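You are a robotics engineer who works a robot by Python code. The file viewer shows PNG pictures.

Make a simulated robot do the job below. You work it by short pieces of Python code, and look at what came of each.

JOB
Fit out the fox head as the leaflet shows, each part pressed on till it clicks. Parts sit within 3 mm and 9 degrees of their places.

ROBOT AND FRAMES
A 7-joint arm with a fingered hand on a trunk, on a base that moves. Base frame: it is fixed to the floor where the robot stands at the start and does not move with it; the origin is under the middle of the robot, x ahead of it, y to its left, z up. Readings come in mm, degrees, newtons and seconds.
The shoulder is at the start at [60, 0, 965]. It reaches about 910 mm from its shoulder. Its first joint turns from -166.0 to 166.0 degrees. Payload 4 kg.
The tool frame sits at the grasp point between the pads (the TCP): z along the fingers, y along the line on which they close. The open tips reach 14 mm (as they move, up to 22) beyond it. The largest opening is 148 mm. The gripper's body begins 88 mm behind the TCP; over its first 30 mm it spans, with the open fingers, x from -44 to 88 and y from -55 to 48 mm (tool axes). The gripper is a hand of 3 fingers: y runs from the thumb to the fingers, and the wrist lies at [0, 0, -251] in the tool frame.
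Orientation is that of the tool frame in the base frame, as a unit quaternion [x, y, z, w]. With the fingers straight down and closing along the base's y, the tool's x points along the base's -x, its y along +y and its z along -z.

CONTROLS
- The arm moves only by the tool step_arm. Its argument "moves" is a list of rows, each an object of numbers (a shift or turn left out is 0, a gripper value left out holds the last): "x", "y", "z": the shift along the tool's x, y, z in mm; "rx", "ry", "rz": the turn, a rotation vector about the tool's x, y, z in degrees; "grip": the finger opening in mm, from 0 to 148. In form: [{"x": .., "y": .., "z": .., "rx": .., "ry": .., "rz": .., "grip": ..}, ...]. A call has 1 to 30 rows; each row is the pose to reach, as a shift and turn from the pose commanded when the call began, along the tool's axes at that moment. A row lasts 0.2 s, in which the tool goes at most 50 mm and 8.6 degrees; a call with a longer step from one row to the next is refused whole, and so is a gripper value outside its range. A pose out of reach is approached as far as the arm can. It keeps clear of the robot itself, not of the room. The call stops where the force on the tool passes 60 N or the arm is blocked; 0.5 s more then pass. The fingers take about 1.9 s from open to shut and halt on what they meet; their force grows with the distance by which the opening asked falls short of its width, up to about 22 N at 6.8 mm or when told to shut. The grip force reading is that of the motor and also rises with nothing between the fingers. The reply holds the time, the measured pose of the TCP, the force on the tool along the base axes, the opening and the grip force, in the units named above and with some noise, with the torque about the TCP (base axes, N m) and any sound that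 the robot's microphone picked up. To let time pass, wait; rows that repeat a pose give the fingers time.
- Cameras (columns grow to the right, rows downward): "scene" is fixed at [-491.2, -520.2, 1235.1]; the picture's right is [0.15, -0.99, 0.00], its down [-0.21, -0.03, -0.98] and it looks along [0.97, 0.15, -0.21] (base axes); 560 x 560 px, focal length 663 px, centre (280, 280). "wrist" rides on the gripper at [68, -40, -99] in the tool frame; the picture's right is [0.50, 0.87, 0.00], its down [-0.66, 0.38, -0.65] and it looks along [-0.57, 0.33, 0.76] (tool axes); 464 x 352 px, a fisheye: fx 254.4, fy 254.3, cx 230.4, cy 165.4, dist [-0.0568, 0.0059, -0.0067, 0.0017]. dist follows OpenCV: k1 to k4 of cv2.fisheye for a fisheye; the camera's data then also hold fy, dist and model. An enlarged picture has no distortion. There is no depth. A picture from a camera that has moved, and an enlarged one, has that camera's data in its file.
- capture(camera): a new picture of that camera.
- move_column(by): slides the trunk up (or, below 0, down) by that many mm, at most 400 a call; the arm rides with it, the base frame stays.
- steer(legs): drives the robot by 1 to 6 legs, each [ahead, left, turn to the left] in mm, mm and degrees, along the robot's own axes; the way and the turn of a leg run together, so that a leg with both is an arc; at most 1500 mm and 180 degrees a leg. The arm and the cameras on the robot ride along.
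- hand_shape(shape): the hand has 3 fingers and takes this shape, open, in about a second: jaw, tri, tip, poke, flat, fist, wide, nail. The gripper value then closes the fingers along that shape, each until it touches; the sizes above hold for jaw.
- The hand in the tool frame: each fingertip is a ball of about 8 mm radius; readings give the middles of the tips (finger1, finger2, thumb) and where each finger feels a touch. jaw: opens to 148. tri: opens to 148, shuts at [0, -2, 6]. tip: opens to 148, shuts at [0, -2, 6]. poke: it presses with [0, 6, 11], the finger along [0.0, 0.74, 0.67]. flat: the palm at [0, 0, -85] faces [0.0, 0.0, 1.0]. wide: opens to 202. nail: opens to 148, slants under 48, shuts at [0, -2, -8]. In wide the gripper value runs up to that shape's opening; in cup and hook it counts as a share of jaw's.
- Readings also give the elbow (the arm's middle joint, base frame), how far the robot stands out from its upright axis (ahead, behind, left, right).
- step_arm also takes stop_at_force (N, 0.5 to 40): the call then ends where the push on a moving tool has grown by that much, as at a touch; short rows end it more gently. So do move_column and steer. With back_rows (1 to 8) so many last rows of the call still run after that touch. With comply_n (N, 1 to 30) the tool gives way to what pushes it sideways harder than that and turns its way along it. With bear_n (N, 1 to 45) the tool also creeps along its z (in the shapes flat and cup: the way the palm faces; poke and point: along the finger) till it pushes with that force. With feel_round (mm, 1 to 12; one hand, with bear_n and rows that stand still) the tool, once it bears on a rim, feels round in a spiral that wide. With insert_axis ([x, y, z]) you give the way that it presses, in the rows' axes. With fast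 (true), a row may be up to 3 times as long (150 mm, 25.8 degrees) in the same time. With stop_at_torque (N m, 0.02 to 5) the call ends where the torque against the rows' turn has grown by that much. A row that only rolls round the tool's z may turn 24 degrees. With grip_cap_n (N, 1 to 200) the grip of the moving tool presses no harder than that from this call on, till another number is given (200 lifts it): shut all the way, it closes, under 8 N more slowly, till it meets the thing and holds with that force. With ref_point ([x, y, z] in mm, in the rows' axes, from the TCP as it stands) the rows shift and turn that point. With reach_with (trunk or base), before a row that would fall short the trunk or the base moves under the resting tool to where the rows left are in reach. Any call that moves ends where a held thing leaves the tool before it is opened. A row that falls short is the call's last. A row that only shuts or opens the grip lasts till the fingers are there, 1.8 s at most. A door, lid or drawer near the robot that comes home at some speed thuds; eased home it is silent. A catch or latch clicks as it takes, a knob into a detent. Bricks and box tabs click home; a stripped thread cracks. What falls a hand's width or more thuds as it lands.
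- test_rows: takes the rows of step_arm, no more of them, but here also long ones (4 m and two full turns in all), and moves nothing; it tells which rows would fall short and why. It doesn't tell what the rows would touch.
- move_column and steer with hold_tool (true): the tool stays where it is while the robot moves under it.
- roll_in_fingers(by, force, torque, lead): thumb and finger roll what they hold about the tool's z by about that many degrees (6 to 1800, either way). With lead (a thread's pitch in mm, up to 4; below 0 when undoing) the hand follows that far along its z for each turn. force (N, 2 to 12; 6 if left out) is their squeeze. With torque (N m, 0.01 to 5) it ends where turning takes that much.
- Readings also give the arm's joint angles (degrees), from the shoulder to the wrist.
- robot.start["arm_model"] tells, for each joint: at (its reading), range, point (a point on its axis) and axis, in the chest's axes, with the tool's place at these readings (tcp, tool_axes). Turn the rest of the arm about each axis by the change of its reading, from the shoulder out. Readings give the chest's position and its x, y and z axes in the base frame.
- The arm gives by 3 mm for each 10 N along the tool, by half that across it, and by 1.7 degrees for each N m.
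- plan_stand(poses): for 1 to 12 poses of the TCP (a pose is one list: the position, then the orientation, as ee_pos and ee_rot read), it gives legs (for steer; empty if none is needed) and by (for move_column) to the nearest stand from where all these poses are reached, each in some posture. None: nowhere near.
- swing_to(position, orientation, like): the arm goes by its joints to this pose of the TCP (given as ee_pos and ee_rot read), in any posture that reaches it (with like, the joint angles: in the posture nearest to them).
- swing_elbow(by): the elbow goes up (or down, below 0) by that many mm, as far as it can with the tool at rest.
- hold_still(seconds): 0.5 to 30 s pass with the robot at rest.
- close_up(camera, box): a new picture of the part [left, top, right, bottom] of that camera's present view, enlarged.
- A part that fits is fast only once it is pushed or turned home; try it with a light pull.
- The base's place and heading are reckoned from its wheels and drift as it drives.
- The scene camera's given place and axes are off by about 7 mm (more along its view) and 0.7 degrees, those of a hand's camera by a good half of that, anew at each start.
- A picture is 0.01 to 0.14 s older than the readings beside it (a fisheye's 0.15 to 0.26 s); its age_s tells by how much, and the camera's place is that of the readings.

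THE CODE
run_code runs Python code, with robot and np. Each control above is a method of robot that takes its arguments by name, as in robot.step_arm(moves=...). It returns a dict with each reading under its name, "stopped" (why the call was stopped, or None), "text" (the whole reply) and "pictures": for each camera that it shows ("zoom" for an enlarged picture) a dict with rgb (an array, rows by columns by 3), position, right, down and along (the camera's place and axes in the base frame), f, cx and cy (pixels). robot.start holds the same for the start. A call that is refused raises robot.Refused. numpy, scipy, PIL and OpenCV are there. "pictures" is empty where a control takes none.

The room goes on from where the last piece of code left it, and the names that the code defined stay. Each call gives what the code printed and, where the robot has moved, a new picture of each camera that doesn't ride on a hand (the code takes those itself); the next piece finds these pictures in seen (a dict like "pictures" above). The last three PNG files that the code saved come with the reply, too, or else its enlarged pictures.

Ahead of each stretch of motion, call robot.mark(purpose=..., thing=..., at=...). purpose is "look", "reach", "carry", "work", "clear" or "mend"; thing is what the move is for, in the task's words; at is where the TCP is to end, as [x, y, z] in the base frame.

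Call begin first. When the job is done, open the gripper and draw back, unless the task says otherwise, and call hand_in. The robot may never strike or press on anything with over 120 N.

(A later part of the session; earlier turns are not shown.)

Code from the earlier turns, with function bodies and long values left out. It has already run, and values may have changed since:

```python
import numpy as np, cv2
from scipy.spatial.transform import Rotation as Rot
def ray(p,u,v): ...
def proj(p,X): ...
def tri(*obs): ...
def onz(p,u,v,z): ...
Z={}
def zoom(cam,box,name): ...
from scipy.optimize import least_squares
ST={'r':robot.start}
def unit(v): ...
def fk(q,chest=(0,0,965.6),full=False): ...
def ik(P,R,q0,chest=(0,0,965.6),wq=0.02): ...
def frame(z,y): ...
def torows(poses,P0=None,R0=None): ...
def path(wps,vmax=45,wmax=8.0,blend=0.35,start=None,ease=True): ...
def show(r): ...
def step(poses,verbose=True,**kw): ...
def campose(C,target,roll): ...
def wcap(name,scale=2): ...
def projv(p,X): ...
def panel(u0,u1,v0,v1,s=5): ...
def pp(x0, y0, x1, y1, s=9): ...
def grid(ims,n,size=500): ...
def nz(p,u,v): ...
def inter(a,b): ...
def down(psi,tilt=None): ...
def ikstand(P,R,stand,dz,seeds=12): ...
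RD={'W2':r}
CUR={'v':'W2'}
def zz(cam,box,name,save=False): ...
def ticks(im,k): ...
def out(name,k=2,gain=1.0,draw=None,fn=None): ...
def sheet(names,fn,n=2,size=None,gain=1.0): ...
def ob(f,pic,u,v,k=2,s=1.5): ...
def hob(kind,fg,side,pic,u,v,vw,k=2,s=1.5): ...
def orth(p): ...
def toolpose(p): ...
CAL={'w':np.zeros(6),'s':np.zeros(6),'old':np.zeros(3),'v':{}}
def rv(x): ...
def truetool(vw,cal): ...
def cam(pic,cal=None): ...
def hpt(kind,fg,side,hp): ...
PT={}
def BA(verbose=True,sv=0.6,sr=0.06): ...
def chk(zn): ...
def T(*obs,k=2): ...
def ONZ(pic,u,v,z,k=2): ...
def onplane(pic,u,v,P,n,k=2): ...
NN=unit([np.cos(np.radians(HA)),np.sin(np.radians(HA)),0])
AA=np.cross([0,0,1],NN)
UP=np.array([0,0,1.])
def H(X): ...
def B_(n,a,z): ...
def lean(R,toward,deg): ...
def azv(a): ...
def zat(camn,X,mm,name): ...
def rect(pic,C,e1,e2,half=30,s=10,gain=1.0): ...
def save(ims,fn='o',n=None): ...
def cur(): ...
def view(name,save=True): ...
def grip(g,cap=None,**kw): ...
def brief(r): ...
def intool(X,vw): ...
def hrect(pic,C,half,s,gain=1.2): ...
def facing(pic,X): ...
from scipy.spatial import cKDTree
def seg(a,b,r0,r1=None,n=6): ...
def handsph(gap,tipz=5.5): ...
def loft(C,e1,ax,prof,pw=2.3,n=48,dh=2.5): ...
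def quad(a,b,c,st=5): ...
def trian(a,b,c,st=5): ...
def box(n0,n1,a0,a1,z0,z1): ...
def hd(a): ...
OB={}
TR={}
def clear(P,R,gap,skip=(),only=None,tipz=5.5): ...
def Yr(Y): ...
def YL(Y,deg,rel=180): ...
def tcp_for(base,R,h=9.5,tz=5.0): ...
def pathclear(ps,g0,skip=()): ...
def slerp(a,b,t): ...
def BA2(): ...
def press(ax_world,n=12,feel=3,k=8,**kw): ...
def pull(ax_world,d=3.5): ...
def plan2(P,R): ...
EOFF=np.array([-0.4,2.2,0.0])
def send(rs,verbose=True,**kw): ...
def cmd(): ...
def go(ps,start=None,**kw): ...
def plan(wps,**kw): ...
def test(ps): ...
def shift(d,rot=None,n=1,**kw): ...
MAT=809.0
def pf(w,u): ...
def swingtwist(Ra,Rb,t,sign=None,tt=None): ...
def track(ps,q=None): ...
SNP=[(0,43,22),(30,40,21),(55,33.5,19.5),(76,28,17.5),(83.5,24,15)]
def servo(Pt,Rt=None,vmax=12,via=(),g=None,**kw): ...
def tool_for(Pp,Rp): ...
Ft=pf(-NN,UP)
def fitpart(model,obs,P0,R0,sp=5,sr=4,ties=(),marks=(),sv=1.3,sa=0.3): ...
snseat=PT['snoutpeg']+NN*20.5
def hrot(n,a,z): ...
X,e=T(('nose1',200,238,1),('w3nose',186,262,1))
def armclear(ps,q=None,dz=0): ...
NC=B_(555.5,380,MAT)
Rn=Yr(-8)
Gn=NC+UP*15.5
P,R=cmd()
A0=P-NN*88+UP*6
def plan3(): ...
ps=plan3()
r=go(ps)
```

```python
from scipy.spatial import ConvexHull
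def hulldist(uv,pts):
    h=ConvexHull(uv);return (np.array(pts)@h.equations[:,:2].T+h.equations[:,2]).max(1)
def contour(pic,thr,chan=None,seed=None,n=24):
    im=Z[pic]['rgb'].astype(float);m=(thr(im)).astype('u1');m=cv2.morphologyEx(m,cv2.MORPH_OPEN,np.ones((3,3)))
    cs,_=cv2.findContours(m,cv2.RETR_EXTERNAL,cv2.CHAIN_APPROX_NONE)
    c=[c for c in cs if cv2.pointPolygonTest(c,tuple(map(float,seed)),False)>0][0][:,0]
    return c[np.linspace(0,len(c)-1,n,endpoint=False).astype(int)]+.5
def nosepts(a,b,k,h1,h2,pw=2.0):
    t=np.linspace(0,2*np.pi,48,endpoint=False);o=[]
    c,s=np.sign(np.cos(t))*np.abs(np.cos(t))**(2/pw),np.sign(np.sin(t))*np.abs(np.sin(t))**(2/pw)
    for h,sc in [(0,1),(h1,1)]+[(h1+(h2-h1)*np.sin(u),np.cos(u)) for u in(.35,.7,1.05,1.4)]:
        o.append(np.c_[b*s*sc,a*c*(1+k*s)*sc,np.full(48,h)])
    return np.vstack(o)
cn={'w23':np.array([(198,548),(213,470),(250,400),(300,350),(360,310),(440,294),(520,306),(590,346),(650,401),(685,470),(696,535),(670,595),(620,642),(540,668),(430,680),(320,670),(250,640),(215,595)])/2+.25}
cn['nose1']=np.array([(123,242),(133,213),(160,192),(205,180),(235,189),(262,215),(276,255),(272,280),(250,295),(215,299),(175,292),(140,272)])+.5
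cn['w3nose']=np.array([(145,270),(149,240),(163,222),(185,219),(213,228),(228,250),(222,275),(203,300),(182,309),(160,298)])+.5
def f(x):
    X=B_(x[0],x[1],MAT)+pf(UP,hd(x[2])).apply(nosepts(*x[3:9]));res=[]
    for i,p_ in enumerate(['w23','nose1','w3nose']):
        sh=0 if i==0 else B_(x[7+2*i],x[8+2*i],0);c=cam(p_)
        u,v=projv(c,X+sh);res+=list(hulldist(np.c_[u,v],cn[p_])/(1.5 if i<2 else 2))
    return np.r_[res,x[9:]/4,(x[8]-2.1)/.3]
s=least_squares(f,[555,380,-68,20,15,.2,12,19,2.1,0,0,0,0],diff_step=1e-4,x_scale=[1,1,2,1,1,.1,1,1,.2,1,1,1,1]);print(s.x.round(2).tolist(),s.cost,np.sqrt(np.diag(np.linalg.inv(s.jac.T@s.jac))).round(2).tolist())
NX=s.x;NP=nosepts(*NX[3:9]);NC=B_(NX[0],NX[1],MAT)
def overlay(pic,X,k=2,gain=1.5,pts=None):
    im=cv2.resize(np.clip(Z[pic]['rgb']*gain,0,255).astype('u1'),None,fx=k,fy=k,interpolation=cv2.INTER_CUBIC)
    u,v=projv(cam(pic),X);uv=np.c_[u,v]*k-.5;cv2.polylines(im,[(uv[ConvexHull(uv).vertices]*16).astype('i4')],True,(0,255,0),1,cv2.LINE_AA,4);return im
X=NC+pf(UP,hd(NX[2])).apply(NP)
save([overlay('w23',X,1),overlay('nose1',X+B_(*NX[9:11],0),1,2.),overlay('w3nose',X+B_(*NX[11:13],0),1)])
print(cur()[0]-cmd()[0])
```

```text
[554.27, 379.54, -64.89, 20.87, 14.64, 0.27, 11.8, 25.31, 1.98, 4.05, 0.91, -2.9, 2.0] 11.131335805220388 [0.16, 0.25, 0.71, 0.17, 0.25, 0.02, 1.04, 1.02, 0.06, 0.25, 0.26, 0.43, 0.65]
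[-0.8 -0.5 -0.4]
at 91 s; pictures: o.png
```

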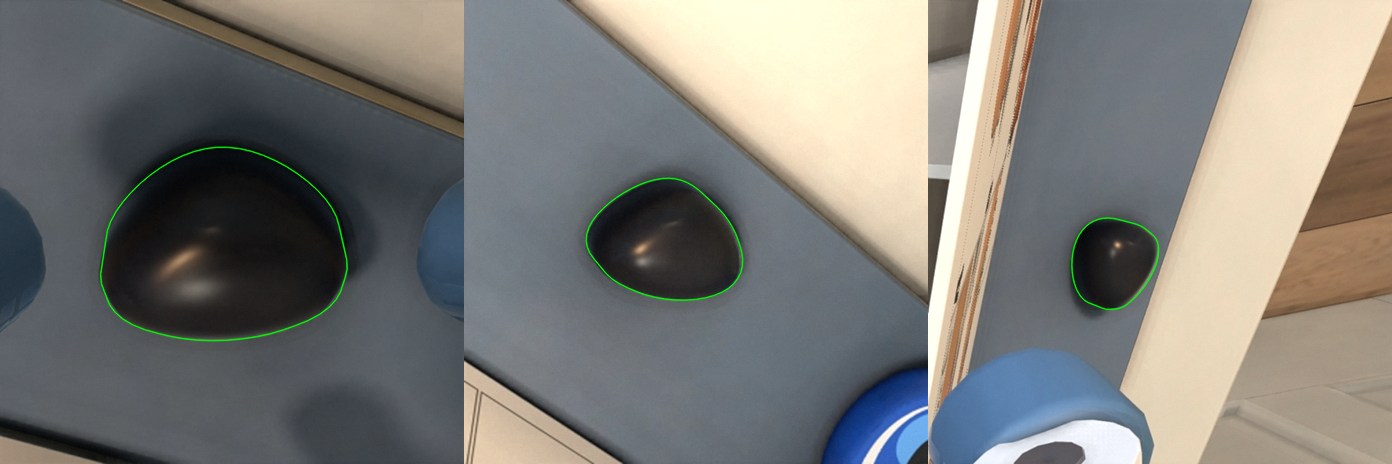

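```python
nu=hd(NX[2]);Fp=pf(UP,nu);Rn=Yr(NX[2]+60);Gn=NC+UP*16.0-nu*1.5
zz('wrist',[315,140,385,210],'w23be')
r=servo(Gn,Rn,g=50,vmax=13)
if r['ft_force'][2]<3:r=send([dict(grip=0)],grip_cap_n=12)
view('W24',False);zat('wrist',NC+UP*9,80,'w24');out('w24',gain=1.8)
```

```text
time_s: 92.3 | ee_pos: [656.4, 141.7, 824.1] | ee_rot: [0.851, 0.525, 0.001, 0.0] | ft_force: [0.4, -0.8, -1.3] | ft_torque: [-0.01, 0.01, 0.0] | finger_gap: 50.1 | gripper_force: 0.0 | fingertips: [[27.8, 15.4, 4.4], [-28.5, 15.5, 6.0], [0.0, -32.7, 6.9]]
   reading-cmd [-1.4 -0.1 -1.4] [-0.3 -0.2  0.4] q [-6.2, 44.1, 41.2, 83.4, -30.6, 64.0, 56.5]
time_s: 93.9 | ee_pos: [656.3, 141.4, 824.0] | ee_rot: [0.852, 0.524, 0.002, 0.0] | ft_force: [-0.9, -0.2, 0.0] | mean force: [-0.13, 0.04, 0.25] | ft_torque: [-0.01, 0.02, 0.01] | finger_gap: 28.3 | gripper_force: 11.7 | fingertips: [[18.8, 9.7, 4.7], [-18.7, 10.8, 4.8], [0.3, -18.8, 5.3]] | touch: [[13.8, 9.6, 5.8], [-13.9, 8.5, 5.9], [-1.5, -14.2, 5.2]]
   reading-cmd [-1.5 -0.4 -1.5] [-0.2 -0.3  0.2] q [-6.2, 44.1, 41.2, 83.5, -30.6, 63.9, 56.5]
at 94 s; pictures: scene, w24.png
```

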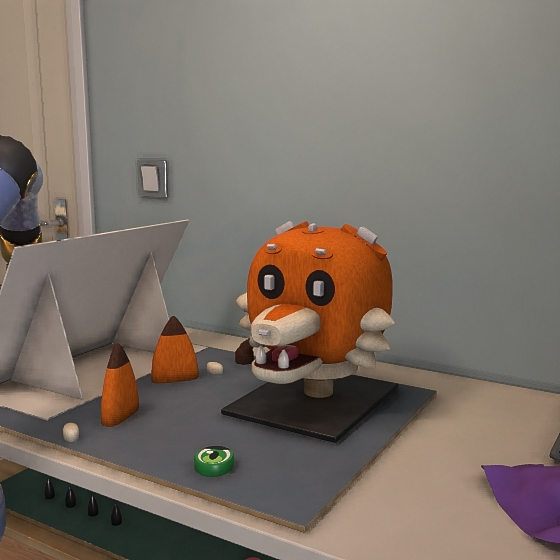

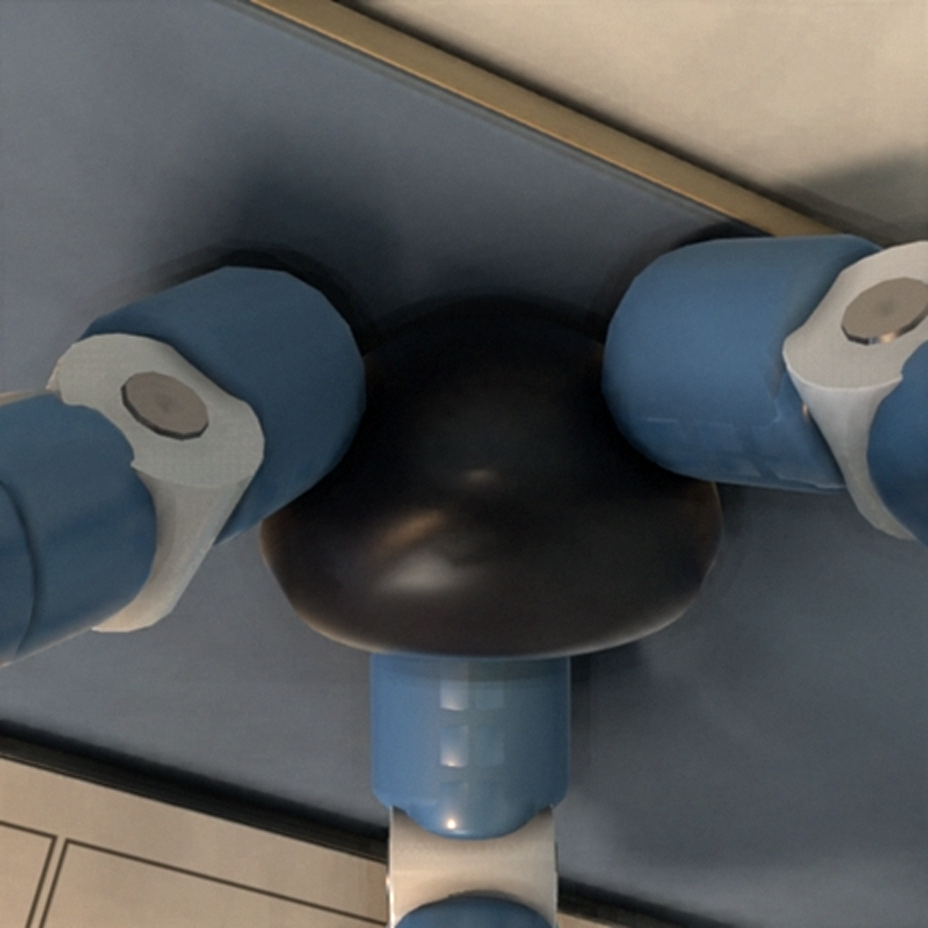

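```python
def fitsil(model,cons,P0,R0,sp,sr,extra=None):
    def f(x):
        X=P0+x[:3]+(Rot.from_rotvec(np.radians(x[3:]))*R0).apply(model);res=[]
        for p_,c_ in cons.items():
            u,v=projv(cam(p_),X);res+=list(hulldist(np.c_[u,v],c_)/1.5)
        if extra:res+=list(extra(P0+x[:3],Rot.from_rotvec(np.radians(x[3:]))*R0))
        return np.r_[res,H(x[:3])/sp,H(x[3:])/sr]
    s=least_squares(f,np.zeros(6)+1e-3,diff_step=None,x_scale=1.0)
    print('d',H(s.x[:3]),'rot',H(s.x[3:]),'rms',np.sqrt(np.mean(s.fun[:-6]**2)).round(2))
    return P0+s.x[:3],Rot.from_rotvec(np.radians(s.x[3:]))*R0
c24=np.array([(261,530),(272,572),(300,615),(350,643),(430,657),(520,659),(600,649),(670,622),(705,580),(721,525),(480,298),(430,308),(560,313)])/2+.25
Pp,Rp_=fitsil(NP,{'w24':c24},NC,Fp,np.array([3,3,.6]),np.array([1,1,6]))
P,R=cur();HOLD=(R.inv().apply(Pp-P),R.inv()*Rp_);print(HOLD[0])
save([overlay('w24',Pp+Rp_.apply(NP),1,2.)])
npeg=onplane('sSnout',374,633,snseat-NN*91.1,NN);print(H(npeg),H(snseat))
nseat=npeg+NN*7.6
Psp,Rsp=tool_for(nseat,Ft);Ph=Psp-NN*14
def plan4():
    P,R=cmd()
    return plan([(P+UP*130,R,None),(B_(520,280,1125),R,None),(B_(480,120,1145),swingtwist(R,Rsp,.1),None),(B_(450,-30,1110),swingtwist(R,Rsp,.4),None),(B_(435,-145,1030),swingtwist(R,Rsp,.75),None),(Ph-NN*30+UP*5,Rsp,None),(Ph,Rsp,None)],vmax=44,wmax=8.2,blend=.45)
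ps=plan4();print(pathclear(ps,28),armclear(ps));test(ps)
for x in track(ps)[::3]+track(ps)[-1:]:print(x)
```

```text
d [2.3 0.9 1. ] rot [0.3 0.3 0.7] rms 0.93
[ 0.3  2.3 15.5]
[ 494.6 -190.9  966. ] [ 585.7 -191.4  964.9]
{'leaflet': (23.4, 'f2'), 'nosepegm': (12.1, 'f1'), 'snoutm': (15.3, 'ft')} ({'leaflet': 57}, array([ -48.,  -84.,  -90.,  133.,   27.,    2., -172.]), np.float64(15.0), array([-101.8, -163.4, 1000.6]))
26 every row is in reach
([-6.0, 43.0, 42.0, 81.0, -29.0, 67.0, 56.0], np.float64(0.0))
([-4.0, 35.0, 46.0, 71.0, -24.0, 84.0, 51.0], np.float64(0.0))
([4.0, 26.0, 48.0, 64.0, -19.0, 97.0, 43.0], np.float64(0.0))
([22.0, 11.0, 47.0, 72.0, -10.0, 97.0, 24.0], np.float64(0.0))
([36.0, -9.0, 29.0, 91.0, 6.0, 82.0, -14.0], np.float64(0.0))
([35.0, -20.0, 5.0, 112.0, 21.0, 59.0, -56.0], np.float64(0.0))
([22.0, -22.0, -23.0, 130.0, 46.0, 39.0, -109.0], np.float64(0.1))
([-30.0, -42.0, -79.0, 138.0, 70.0, 20.0, -172.0], np.float64(0.2))
([-44.0, -84.0, -90.0, 134.0, 27.0, 4.0, -172.0], np.float64(11.9))
([-48.0, -84.0, -90.0, 133.0, 27.0, 2.0, -172.0], np.float64(15.0))
at 94 s; pictures: scene, o.png
```

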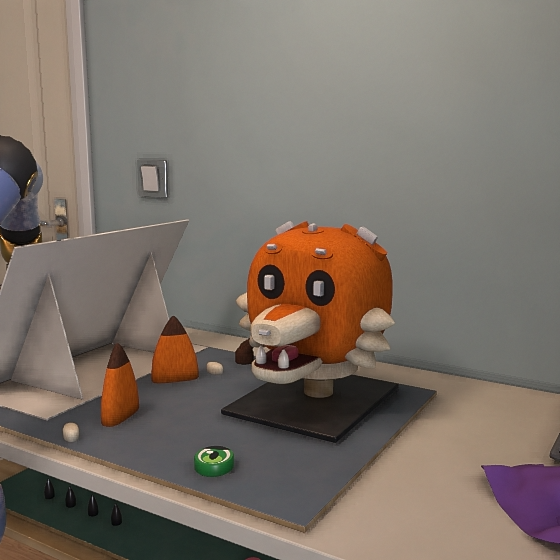

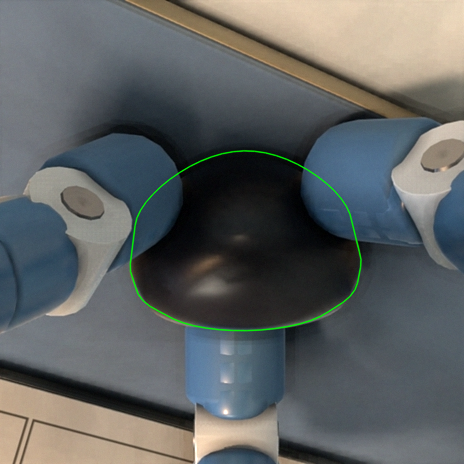

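```python
def plan4():
    P,R=cmd();s=lambda t,tt:swingtwist(R,Rsp,t,1,tt)
    return plan([(P+UP*60,s(0,.03),None),(P+UP*170,s(0,.13),None),(B_(525,290,1130),s(0,.27),None),(B_(480,120,1150),s(.1,.42),None),(B_(455,-20,1115),s(.4,.62),None),(B_(440,-135,1035),s(.75,.83),None),(Ph-NN*30+UP*5,Rsp,None),(Ph,Rsp,None)],vmax=46,wmax=8.4,blend=.45)
ps=plan4();print(len(ps),pathclear(ps,28),armclear(ps));test(ps[:30])
for x in track(ps)[::3]+track(ps)[-1:]:print(x)
```

```text
40 {'leaflet': (23.3, 'f2'), 'nosepegm': (12.1, 'f1'), 'snoutm': (15.3, 'ft')} ({'leaflet': 58}, array([ 43.,  28., -27., 134., 115.,  93., 144.]), np.float64(0.0), array([ 223.1,  -35.1, 1247.4]))
30 every row is in reach
([-6.0, 42.0, 41.0, 81.0, -28.0, 67.0, 59.0], np.float64(0.0))
([-9.0, 36.0, 39.0, 70.0, -22.0, 81.0, 77.0], np.float64(0.0))
([-9.0, 30.0, 36.0, 62.0, -17.0, 92.0, 96.0], np.float64(0.0))
([-5.0, 22.0, 31.0, 60.0, -11.0, 100.0, 112.0], np.float64(0.0))
([5.0, 9.0, 25.0, 70.0, -4.0, 97.0, 123.0], np.float64(0.0))
([14.0, -2.0, 17.0, 82.0, 2.0, 89.0, 131.0], np.float64(0.0))
([21.0, -11.0, 8.0, 95.0, 10.0, 78.0, 138.0], np.float64(0.0))
([26.0, -17.0, 2.0, 106.0, 18.0, 66.0, 144.0], np.float64(0.0))
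([30.0, -20.0, -7.0, 117.0, 30.0, 55.0, 147.0], np.float64(0.0))
([30.0, -18.0, -18.0, 126.0, 50.0, 49.0, 141.0], np.float64(0.0))
([31.0, -12.0, -28.0, 133.0, 74.0, 52.0, 132.0], np.float64(0.0))
([34.0, 1.0, -35.0, 137.0, 92.0, 67.0, 129.0], np.float64(0.0))
([41.0, 18.0, -33.0, 137.0, 104.0, 87.0, 137.0], np.float64(0.0))
([43.0, 28.0, -27.0, 134.0, 115.0, 93.0, 144.0], np.float64(0.0))
([43.0, 28.0, -27.0, 134.0, 115.0, 93.0, 144.0], np.float64(0.0))
at 94 s; pictures: scene
```

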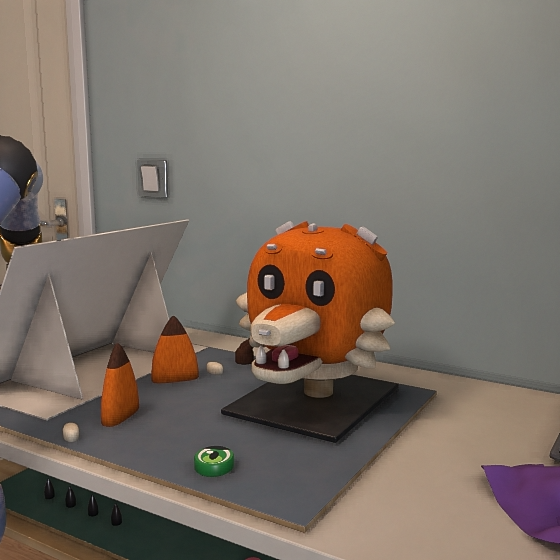

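```python
P,R=cmd();s_=lambda t,tt:swingtwist(R,Rsp,t,1,tt)
robot.mark(purpose='carry',thing='nose',at=Psp.round().tolist())
p1=plan([(P+UP*60,s_(0,.04),None),(P+UP*180,s_(0,.17),None),(B_(515,260,1140),s_(0,.35),None)],vmax=46,wmax=8.4,blend=.45)
p2=path([(B_(480,110,1150),s_(.12,.47),None),(B_(455,-20,1115),s_(.4,.64),None),(B_(440,-135,1035),s_(.75,.85),None),(Ph-NN*30+UP*5,Rsp,None),(Ph,Rsp,None)],start=p1[-1][:2],vmax=46,wmax=8.4,blend=.45)
print(len(p1),len(p2),pathclear(p1+p2,28),armclear(p1+p2))
r=go(p1,verbose=False);print(r['stopped'],r['finger_gap'])
if not r['stopped'] and r['finger_gap']>20:
    r=go(p2)
    view('W25');zat('scene',nseat-NN*25,110,'s25');zat('wrist',nseat-NN*15,85,'w25');out('w25',gain=1.4);out('s25')
```

```text
14 27 {'leaflet': (22.6, 'f2'), 'nosepegm': (12.1, 'f1'), 'snoutm': (15.3, 'ft')} ({'leaflet': 57}, array([ 39.,  29., -31., 134., 116.,  95., 145.]), np.float64(0.0), array([ 233. ,  -31. , 1244.9]))
None 28.5
time_s: 103.1 | ee_pos: [365.4, -359.7, 965.0] | ee_rot: [0.309, 0.631, 0.055, 0.709] | ft_force: [0.4, 0.8, 0.0] | ft_torque: [-0.01, 0.02, -0.01] | finger_gap: 27.9 | gripper_force: 11.5 | fingertips: [[18.8, 10.2, 5.2], [-18.7, 10.8, 4.8], [0.3, -18.8, 5.3]] | touch: [[13.1, 9.6, 4.9], [-14.6, 8.9, 5.5], [-1.8, -13.7, 5.7]]
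   reading-cmd [ 0.3 -0.1 -0.1] [-0.1 -0.3  0.3] q [37.6, 29.8, -32.5, 134.2, 116.4, 96.7, 145.0]
at 103 s; pictures: scene, W25.png, w25.png, s25.png
```

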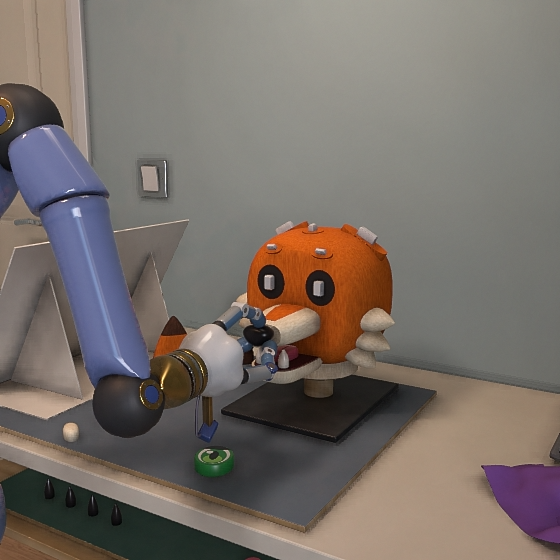

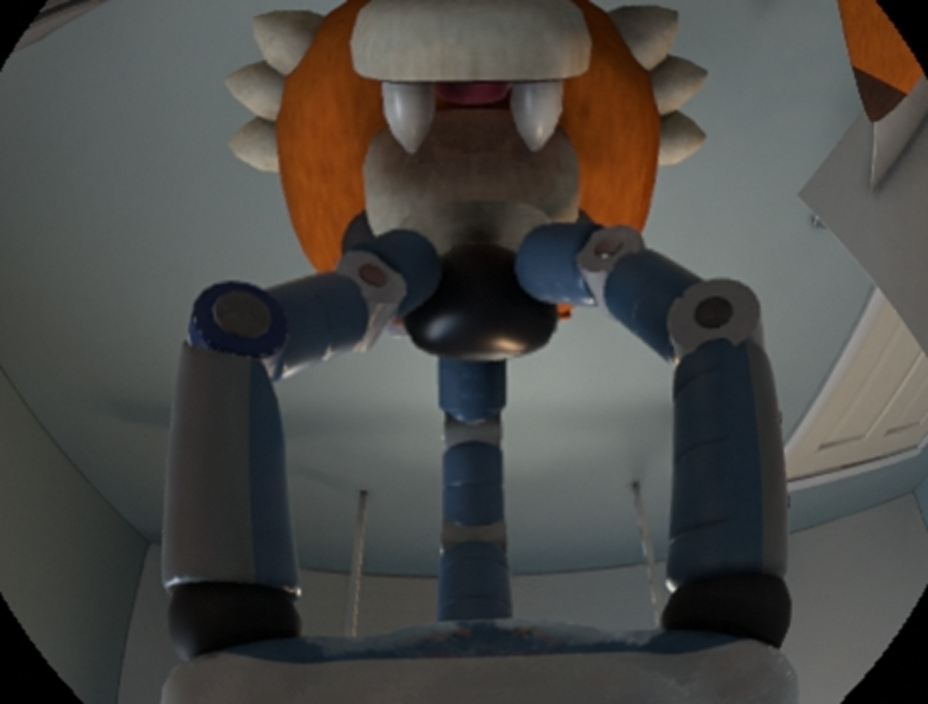

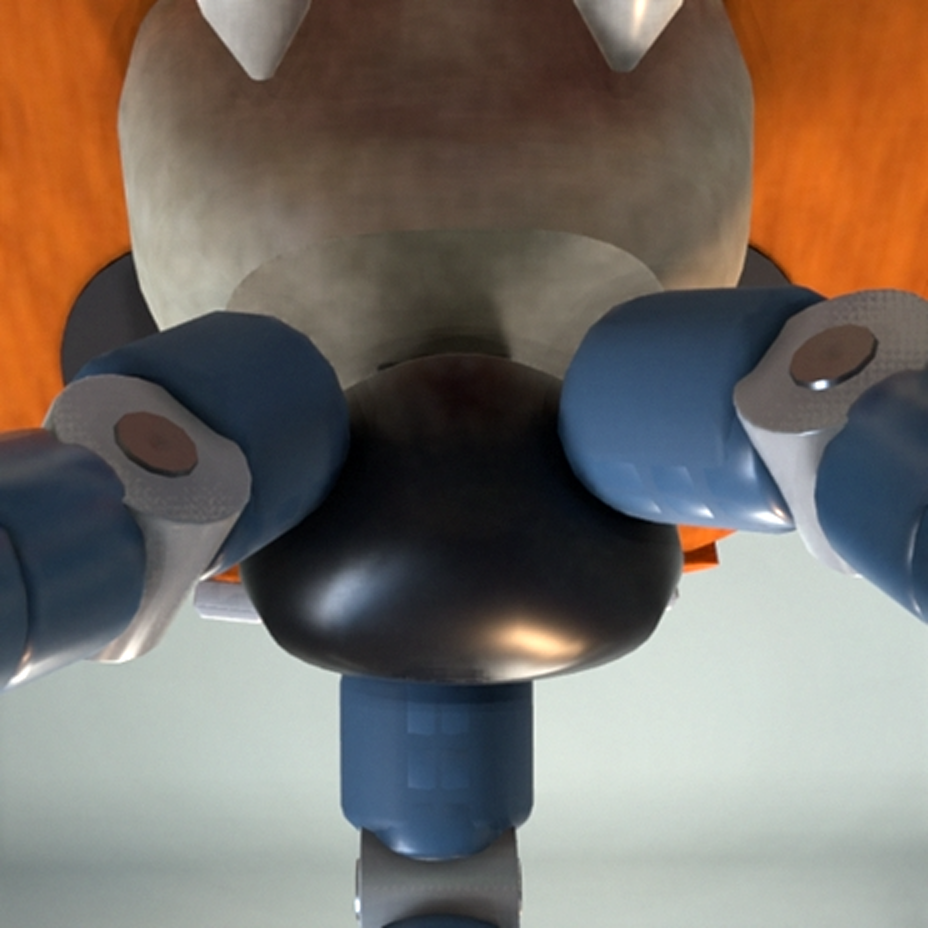

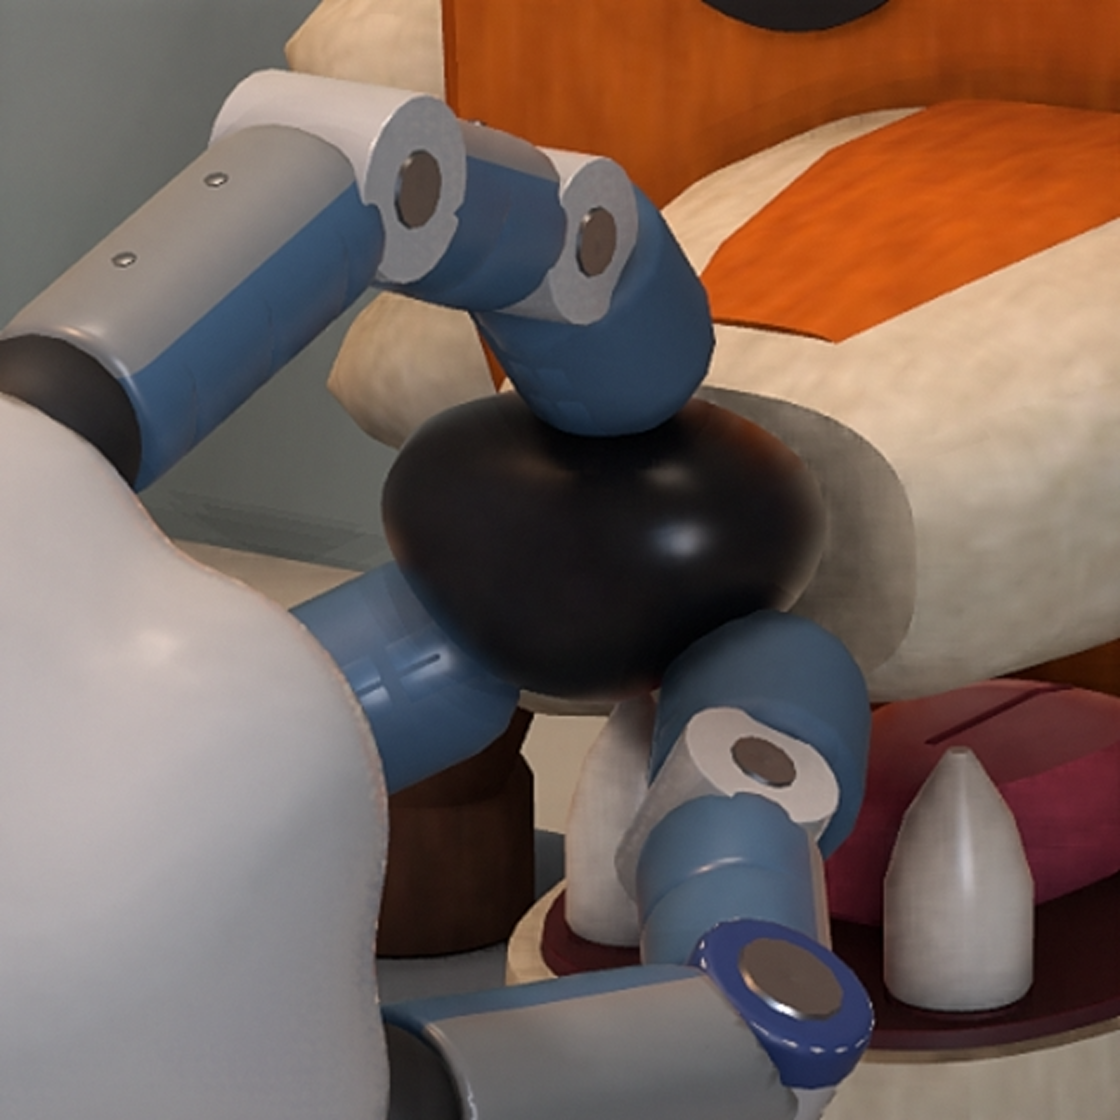

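```python
tipR=onplane('sSnout',351,790,PT['toothR'],NN);tipL=onplane('sSnout',637,843,PT['toothL'],NN);print(H(tipR),H(tipL))
def locate(marks,sv=1.3,sa=.3):
    vw=CUR['v']
    def f(x):
        cal=dict(CAL);cal['v']={vw:x};res=[]
        for X,pic,u,v,kk in marks:
            X=PT[X] if isinstance(X,str) else X;c=cam(pic,cal);s=max(1.2,0.25*c['f']/((X-c['position'])@c['along']));res+=list((proj(c,X)-[(u+.5)/kk,(v+.5)/kk])/s)
        return np.r_[res,x[:3]/sv,x[3:]/sa]
    s=least_squares(f,np.zeros(6));CAL['v'][vw]=s.x;print('view',H(s.x[:3]),H(s.x[3:]),'res',s.fun[:-6])
locate([(tipL,'w25',261,78,2),(tipR,'w25',622,70,2)])
P,R=cur();P0=P+R.apply(HOLD[0]);R0=R*HOLD[1];print(H(P0-nseat),H(np.degrees((R0*Ft.inv()).as_rotvec())))
cw=np.array([(241,565),(252,605),(280,648),(340,672),(420,684),(500,684),(580,672),(640,645),(670,605),(682,560),(350,388),(400,362),(460,353),(510,359),(555,376)])/2+.25
cs=np.array([(381,498),(392,462),(420,424),(460,402),(500,394),(710,400),(760,424),(800,458),(822,500),(825,545),(810,580),(790,607),(640,693),(590,698),(535,691),(470,650),(420,595),(392,550)])/2+.25
Pp,Rp_=fitsil(NP,{'w25':cw,'s25':cs},P0,R0,np.array([2,3,3]),np.array([3,2,2]))
print(H(Pp-nseat),H(np.degrees((Rp_*Ft.inv()).as_rotvec())))
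X=Pp+Rp_.apply(NP);save([overlay('w25',X,1,1.5),overlay('s25',X,1,1.2)])
```

```text
[ 518.9 -172.5  938.2] [ 519.3 -210.4  938. ]
view [-1.4 -0.3  0.6] [0.1 0.  0. ] res [-0.7 -0.3  0.6  0.5]
[-13.9  -0.2  -0.4] [ 0.2 -0.4  0.3]
d [ 0.8 -0.5  1. ] rot [ 0.7  3.7 -1.6] rms 1.58
[-13.   -0.7   0.5] [ 0.9  3.3 -1.3]
at 103 s; pictures: o.png
```

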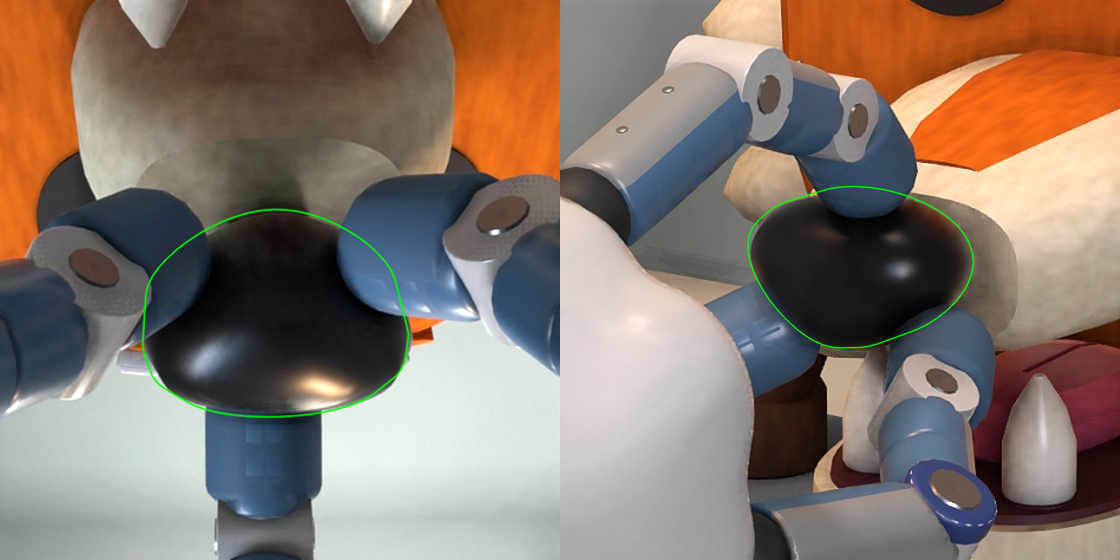

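```python
robot.mark(purpose='work',thing='nose',at=(cmd()[0]+NN*13).round().tolist())
r=press(NN,12,3)
view('W26',False);zat('scene',nseat-NN*15,110,'s26');zat('wrist',nseat-NN*8,85,'w26');save([Z['w26']['rgb'],Z['s26']['rgb']])
print(H(np.array(r['ee_pos'])-RD['W25']['ee_pos']))
```

```text
time_s: 105.9 | ee_pos: [378.2, -364.7, 965.2] | ee_rot: [0.306, 0.618, 0.051, 0.722] | ft_force: [-4.8, 3.7, 0.4] | mean force: [-4.07, 1.08, 0.09] | ft_torque: [-0.02, -0.05, -0.03] | finger_gap: 28.0 | gripper_force: 11.7 | fingertips: [[18.8, 10.2, 5.2], [-18.7, 10.8, 4.8], [0.3, -18.8, 5.3]] | touch: [[13.8, 10.8, 4.9], [-13.6, 8.7, 6.4], [-0.9, -14.9, 6.1]] | the tool went since the first touch: [1.0, -0.9, -0.2] | heard: snap | stopped in row 8: it sank and bears again, or is held from two sides; the commanded pose is now the measured one
   reading-cmd [0. 0. 0.] [0. 0. 0.] q [37.4, 31.4, -30.3, 133.4, 119.9, 97.6, 144.0]
[13.7  0.2  0.2]
at 106 s; pictures: scene, o.png
```

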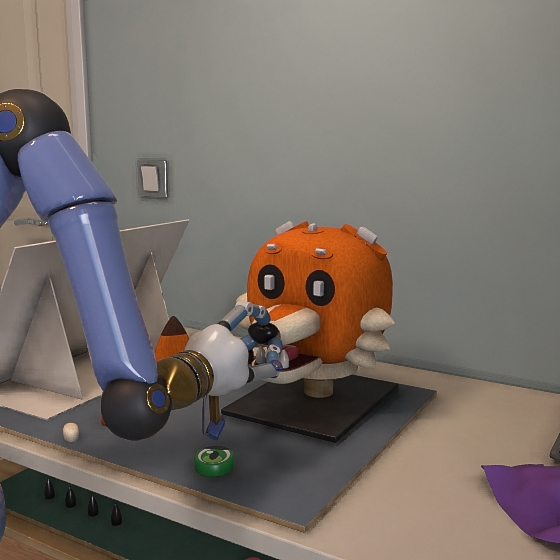

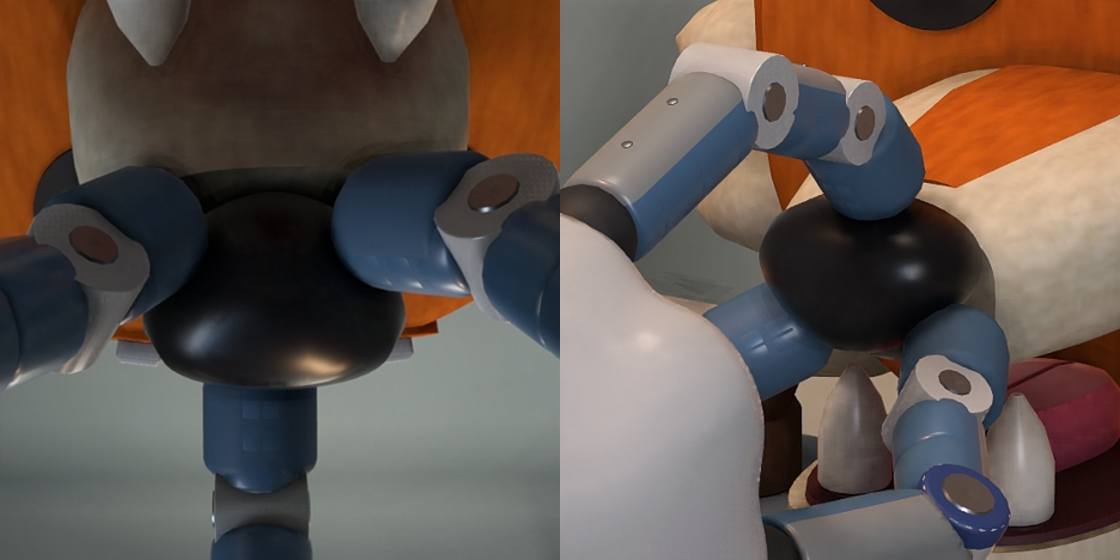

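```python
r=pull(-NN,4.5)
OB['nosem']=nseat+Ft.apply(NP);OB.pop('nosepegm',None)
for k in['gspot','glid1','glid2']:print(k,H(PT[k]))
GC=(PT['glid1']+PT['glid2'])/2-hd(24)*18;print(H(GC))
gu=hd(24);gr=np.cross(gu,UP)
BC=ONZ('w2beye',441,240,GC[2]);print(H(BC))
save([rect(p_,GC,gr,gu,35,7,1.1) for p_ in('w19g','w5e','seye')]+[rect('seye',GC-UP*16.5,gr,gu,35,7,1.1),rect('w2beye',BC,np.cross(hd(-85),UP),hd(-85),35,7,1.2),rect('beye1',BC,np.cross(hd(-85),UP),hd(-85),35,7,1.5)],n=3)
```

```text
time_s: 106.8 | ee_pos: [378.1, -364.2, 964.0] | ee_rot: [0.305, 0.618, 0.051, 0.722] | ft_force: [4.8, -1.6, 0.2] | mean force: [3.55, -2.05, 0.46] | ft_torque: [-0.02, -0.06, 0.02] | finger_gap: 27.4 | gripper_force: 12.0 | fingertips: [[18.8, 10.2, 5.2], [-18.7, 10.8, 4.8], [0.0, -18.5, 6.3]] | touch: [[14.3, 9.8, 4.8], [-13.9, 8.5, 5.6], [-2.2, -13.7, 6.8]]
   reading-cmd [ 4.1 -1.2 -1.2] [-0.1 -0.   0.1] q [37.6, 31.3, -30.4, 133.6, 119.6, 97.7, 143.9]
gspot [ 392.9 -171.4  824.7]
glid1 [ 396.1 -157.2  824.8]
glid2 [ 412.  -192.1  824.5]
[ 387.6 -181.9  824.7]
[669.  373.5 824.7]
at 107 s; pictures: scene, o.png
```

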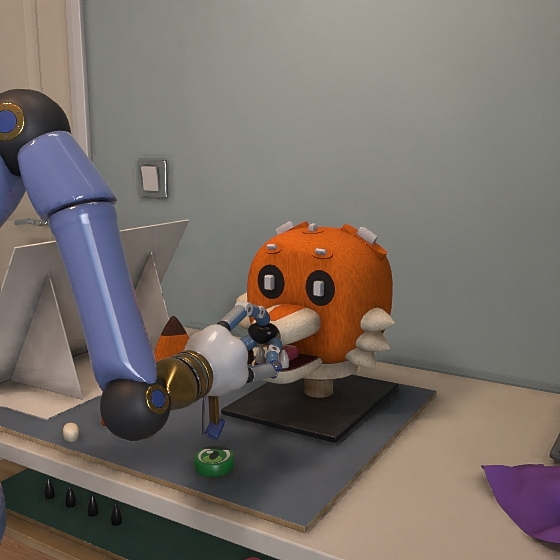

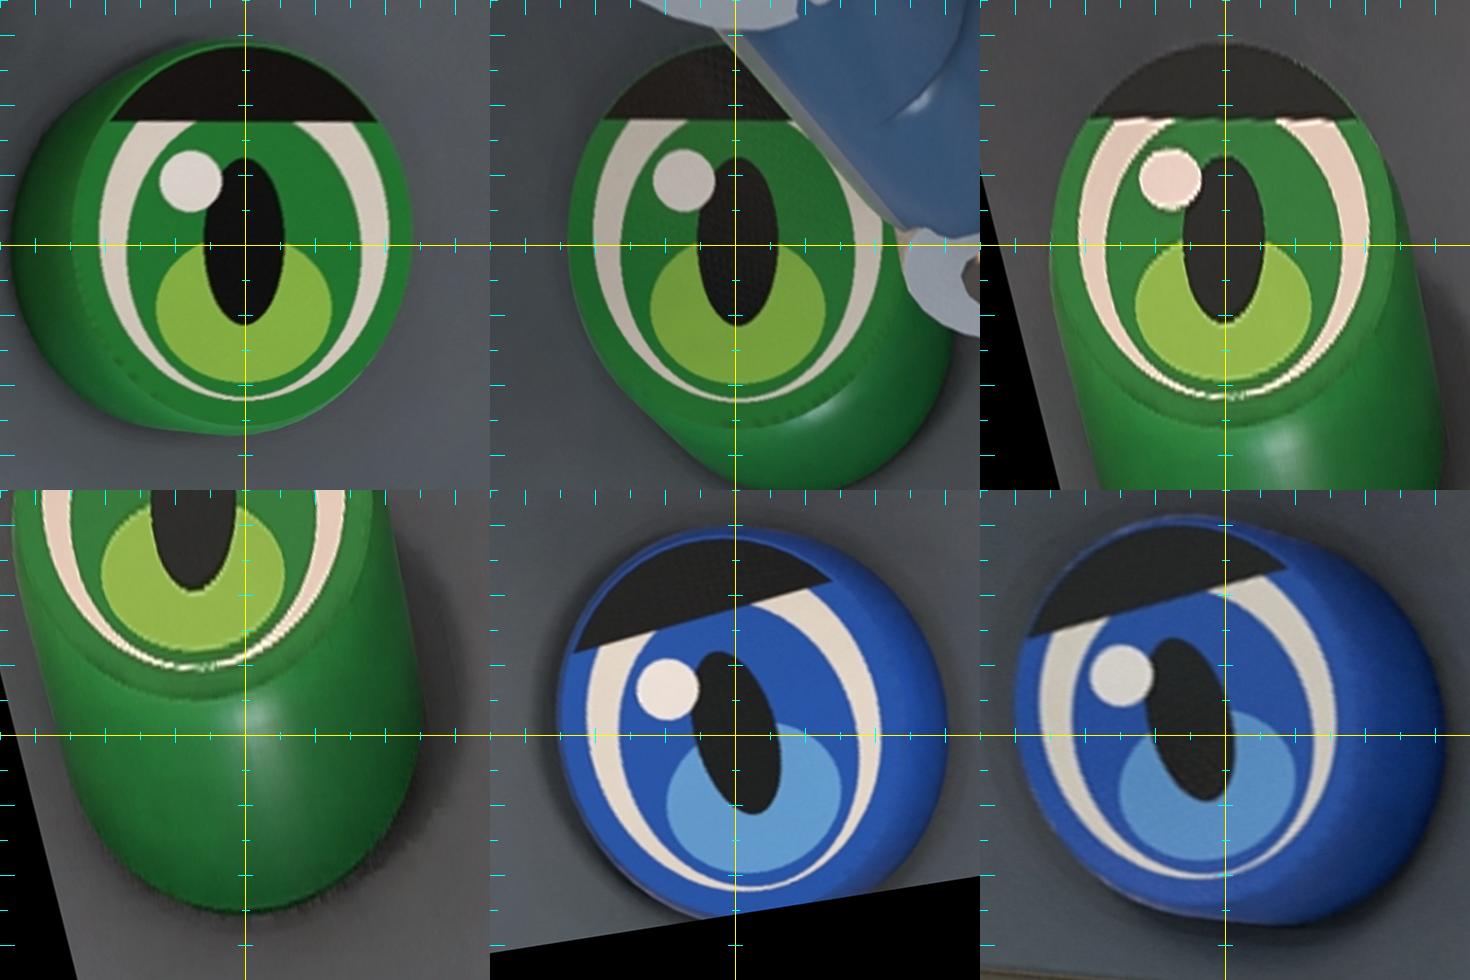

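```python
EYM={'lidL':np.array([16,19.1,15.8]),'lidR':np.array([16,-19.1,15.8]),'spot':np.array([7.5,7.8,15.8]),'pupil':np.array([-1.2,0,15.8])}
EYP=[(0,28,24.7),(14.5,28,24.7),(15.8,27,23.7)]
GE=GC+gu*1.7;GE[2]=MAT;Fp=pf(UP,gu)
OB['geye']=loft(GE,gu,UP,EYP,2)
OB['table']=quad(B_(310,-450,MAT),B_(810,-450,MAT),B_(310,420,MAT),6)
OB['jaw']=loft(B_(555,-192,893),NN,UP,[(0,48,38),(19.5,52,42)],3);OB['plate']=box(527,760,-282,-100,810,817)
Rg=Yr(174);Gg=GE+UP*16-hd(114)*1.5
HOLD=(Rg.inv().apply(GE-Gg),Rg.inv()*Fp)
eL=PT['eyeL']+NN*10.8;eR=PT['eyeR']+NN*10.8
Pq,Rq=tool_for(eL,Ft);print(clear(Pq,Rq,49),clear(Pq,Rq,64))
def plan5():
    P,R=cmd()
    return plan([(P-NN*42,swingtwist(R,Rg,.03),68),(B_(415,-185,935),swingtwist(R,Rg,.55),68),(Gg+UP*70,Rg,68),(Gg+UP*28,Rg,68)],vmax=30,wmax=8.3,blend=.45)
ps=plan5();pc=pathclear(ps,52);print(pc);test(ps)
for x in track(ps)[::3]+track(ps)[-1:]:print(x)
```

```text
{'face': (2.1, 'ft'), 'eyepegs': (11.7, 'ft'), 'snoutm': (16.4, 'f1'), 'nosem': (9.6, 'body')} {'face': (2.1, 'f2'), 'eyepegs': (19.1, 'ft'), 'snoutm': (16.7, 'f1'), 'nosem': (9.6, 'body')}
{'toothRm': (27.4, 'f1'), 'toothLm': (29.3, 'ft'), 'snoutm': (17.2, 'f1'), 'nosem': (16.0, 'f1'), 'geye': (19.7, 'ft')}
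21 every row is in reach
([39.0, 30.0, -33.0, 135.0, 116.0, 99.0, 142.0], np.float64(0.0))
([37.0, 24.0, -41.0, 133.0, 100.0, 90.0, 135.0], np.float64(0.0))
([30.0, 16.0, -46.0, 129.0, 85.0, 74.0, 130.0], np.float64(0.0))
([22.0, 9.0, -47.0, 125.0, 67.0, 59.0, 130.0], np.float64(0.0))
([16.0, 9.0, -47.0, 120.0, 47.0, 54.0, 132.0], np.float64(0.0))
([12.0, 13.0, -46.0, 113.0, 30.0, 57.0, 131.0], np.float64(0.0))
([6.0, 18.0, -45.0, 109.0, 16.0, 59.0, 128.0], np.float64(0.0))
([8.0, 22.0, -43.0, 112.0, 18.0, 53.0, 125.0], np.float64(0.0))
at 107 s; pictures: scene
```

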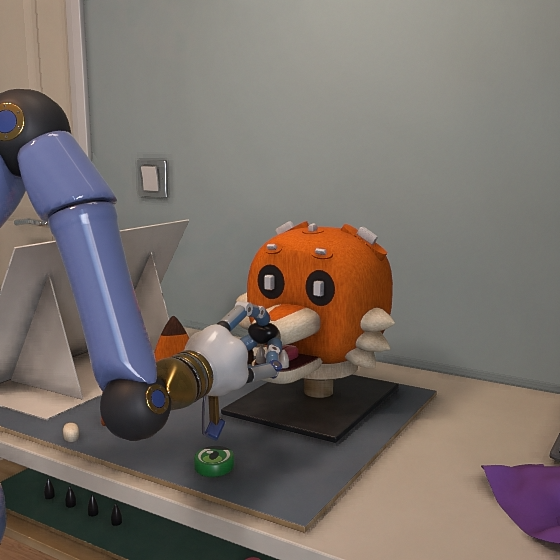

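```python
robot.mark(purpose='clear',thing='nose',at=(cmd()[0]-NN*42).round().tolist())
r=send([dict(grip=54)],False)
robot.mark(purpose='reach',thing='green eye',at=Gg.round().tolist())
r=go(plan5())
view('W27',False);zat('wrist',GE+UP*15,75,'w27');zat('scene',GE+UP*25,130,'s27');zat('scene',nseat,100,'sNose');out('w27');save([Z['s27']['rgb'],Z['sNose']['rgb']])
save([rect('w27',GE+UP*15.8,np.cross(gu,UP),gu,35,8)],'o2');print(cur()[0]-cmd()[0])
```

```text
time_s: 112.8 | ee_pos: [292.7, -320.8, 850.9] | ee_rot: [-0.513, 0.858, 0.004, -0.001] | ft_force: [0.1, -0.2, -0.1] | ft_torque: [-0.04, 0.04, 0.01] | finger_gap: 67.3 | gripper_force: 0.0 | fingertips: [[35.6, 21.1, 5.3], [-36.0, 20.7, 6.5], [-0.6, -41.7, 5.9]]
   reading-cmd [ 0.4 -2.2 -2.1] [ 0.3  0.3 -0. ] q [6.9, 23.0, -44.7, 111.3, 19.5, 54.0, 124.0]
[ 0.5 -2.6 -1.4]
at 113 s; pictures: scene, w27.png, o.png, o2.png
```

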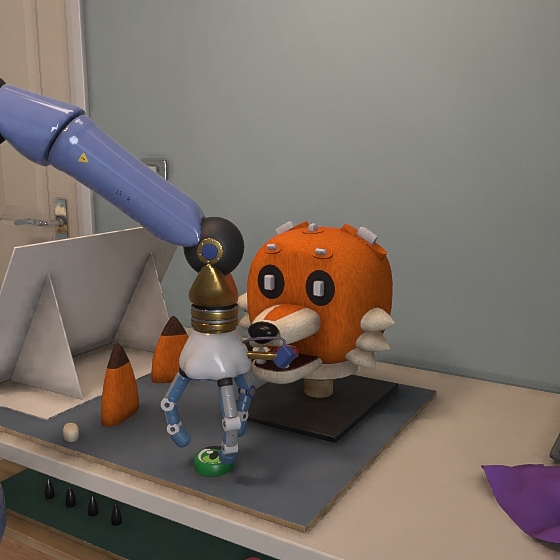

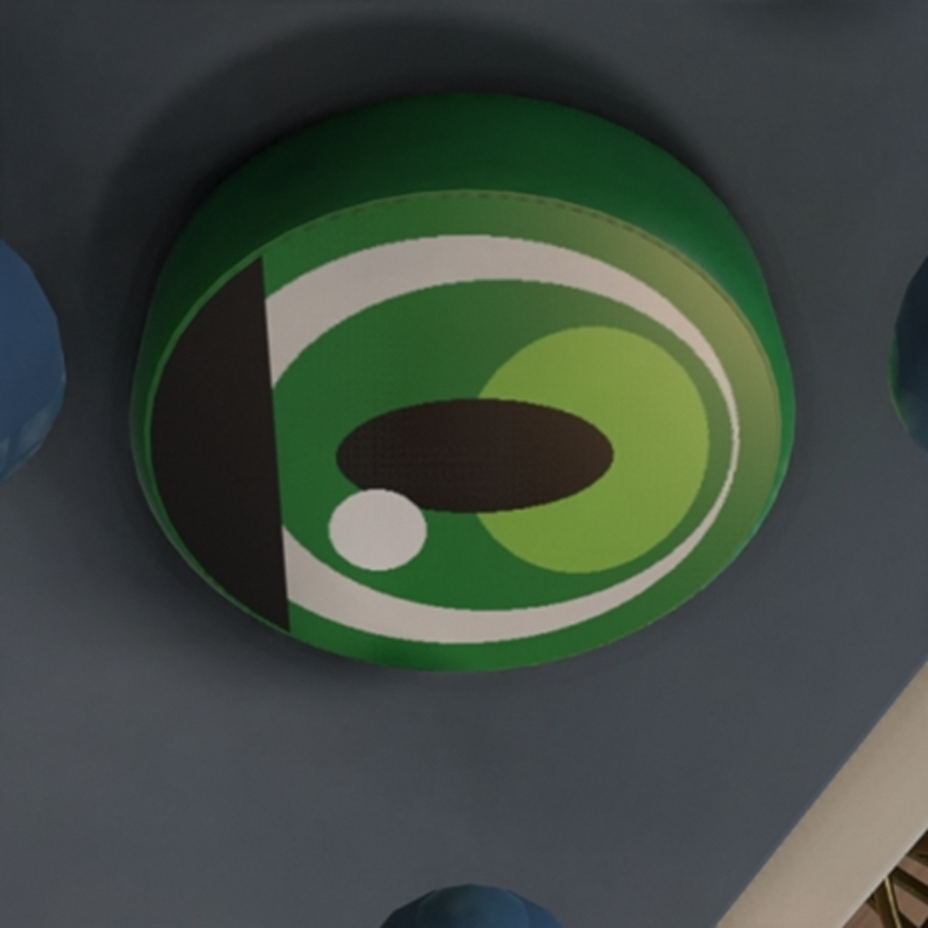

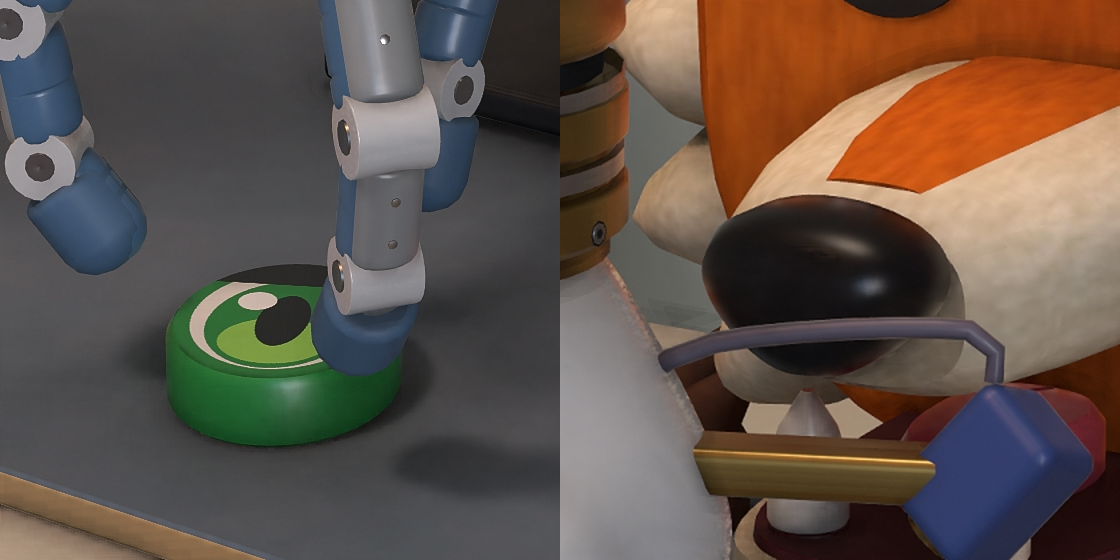

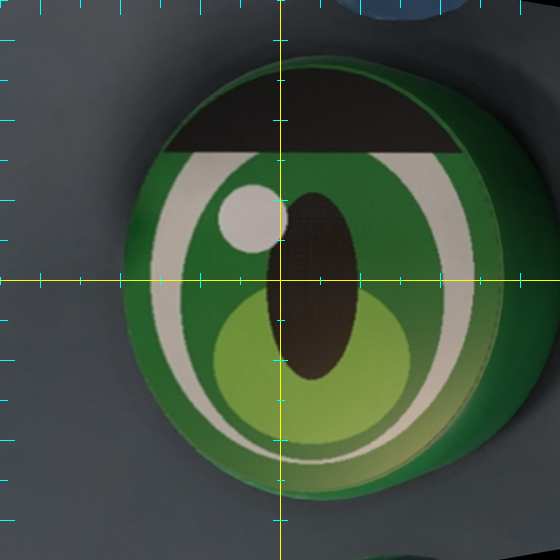

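```python
locate([('gspot','w27',378,529,2),('glid1','w27',290,631,2),('glid2','w27',262,256,2)],1.8,.3)
print(cur()[0]-cmd()[0])
r=servo(Gg+UP*.3,Rg,vmax=12)
if r['ft_force'][2]<3:r=send([dict(grip=0)],grip_cap_n=12)
view('W28',False);zat('wrist',GE+UP*15,85,'w28');zat('scene',GE+UP*20,110,'s28');out('w28');out('s28')
```

```text
view [-0.7  1.6  3.3] [0.1 0.  0.2] res [ 0.8 -0.   0.3  0.6 -1.  -0.3]
[ 0.5 -0.8  1.8]
time_s: 113.9 | ee_pos: [292.8, -318.3, 824.1] | ee_rot: [-0.513, 0.858, -0.001, 0.001] | ft_force: [0.3, 0.6, 6.3] | ft_torque: [0.08, 0.14, 0.02] | finger_gap: 67.8 | gripper_force: 0.1 | fingertips: [[35.6, 21.1, 5.3], [-36.0, 20.7, 6.5], [-0.6, -41.7, 5.9]] | touch: [[36.0, 21.0, 14.6], [-35.4, 21.7, 15.3], -]
   reading-cmd [ 1.  -0.6  0.6] [0.4 0.2 0.1] q [8.6, 25.2, -42.8, 113.7, 22.6, 49.4, 121.4]
at 114 s; pictures: scene, w28.png, s28.png
```

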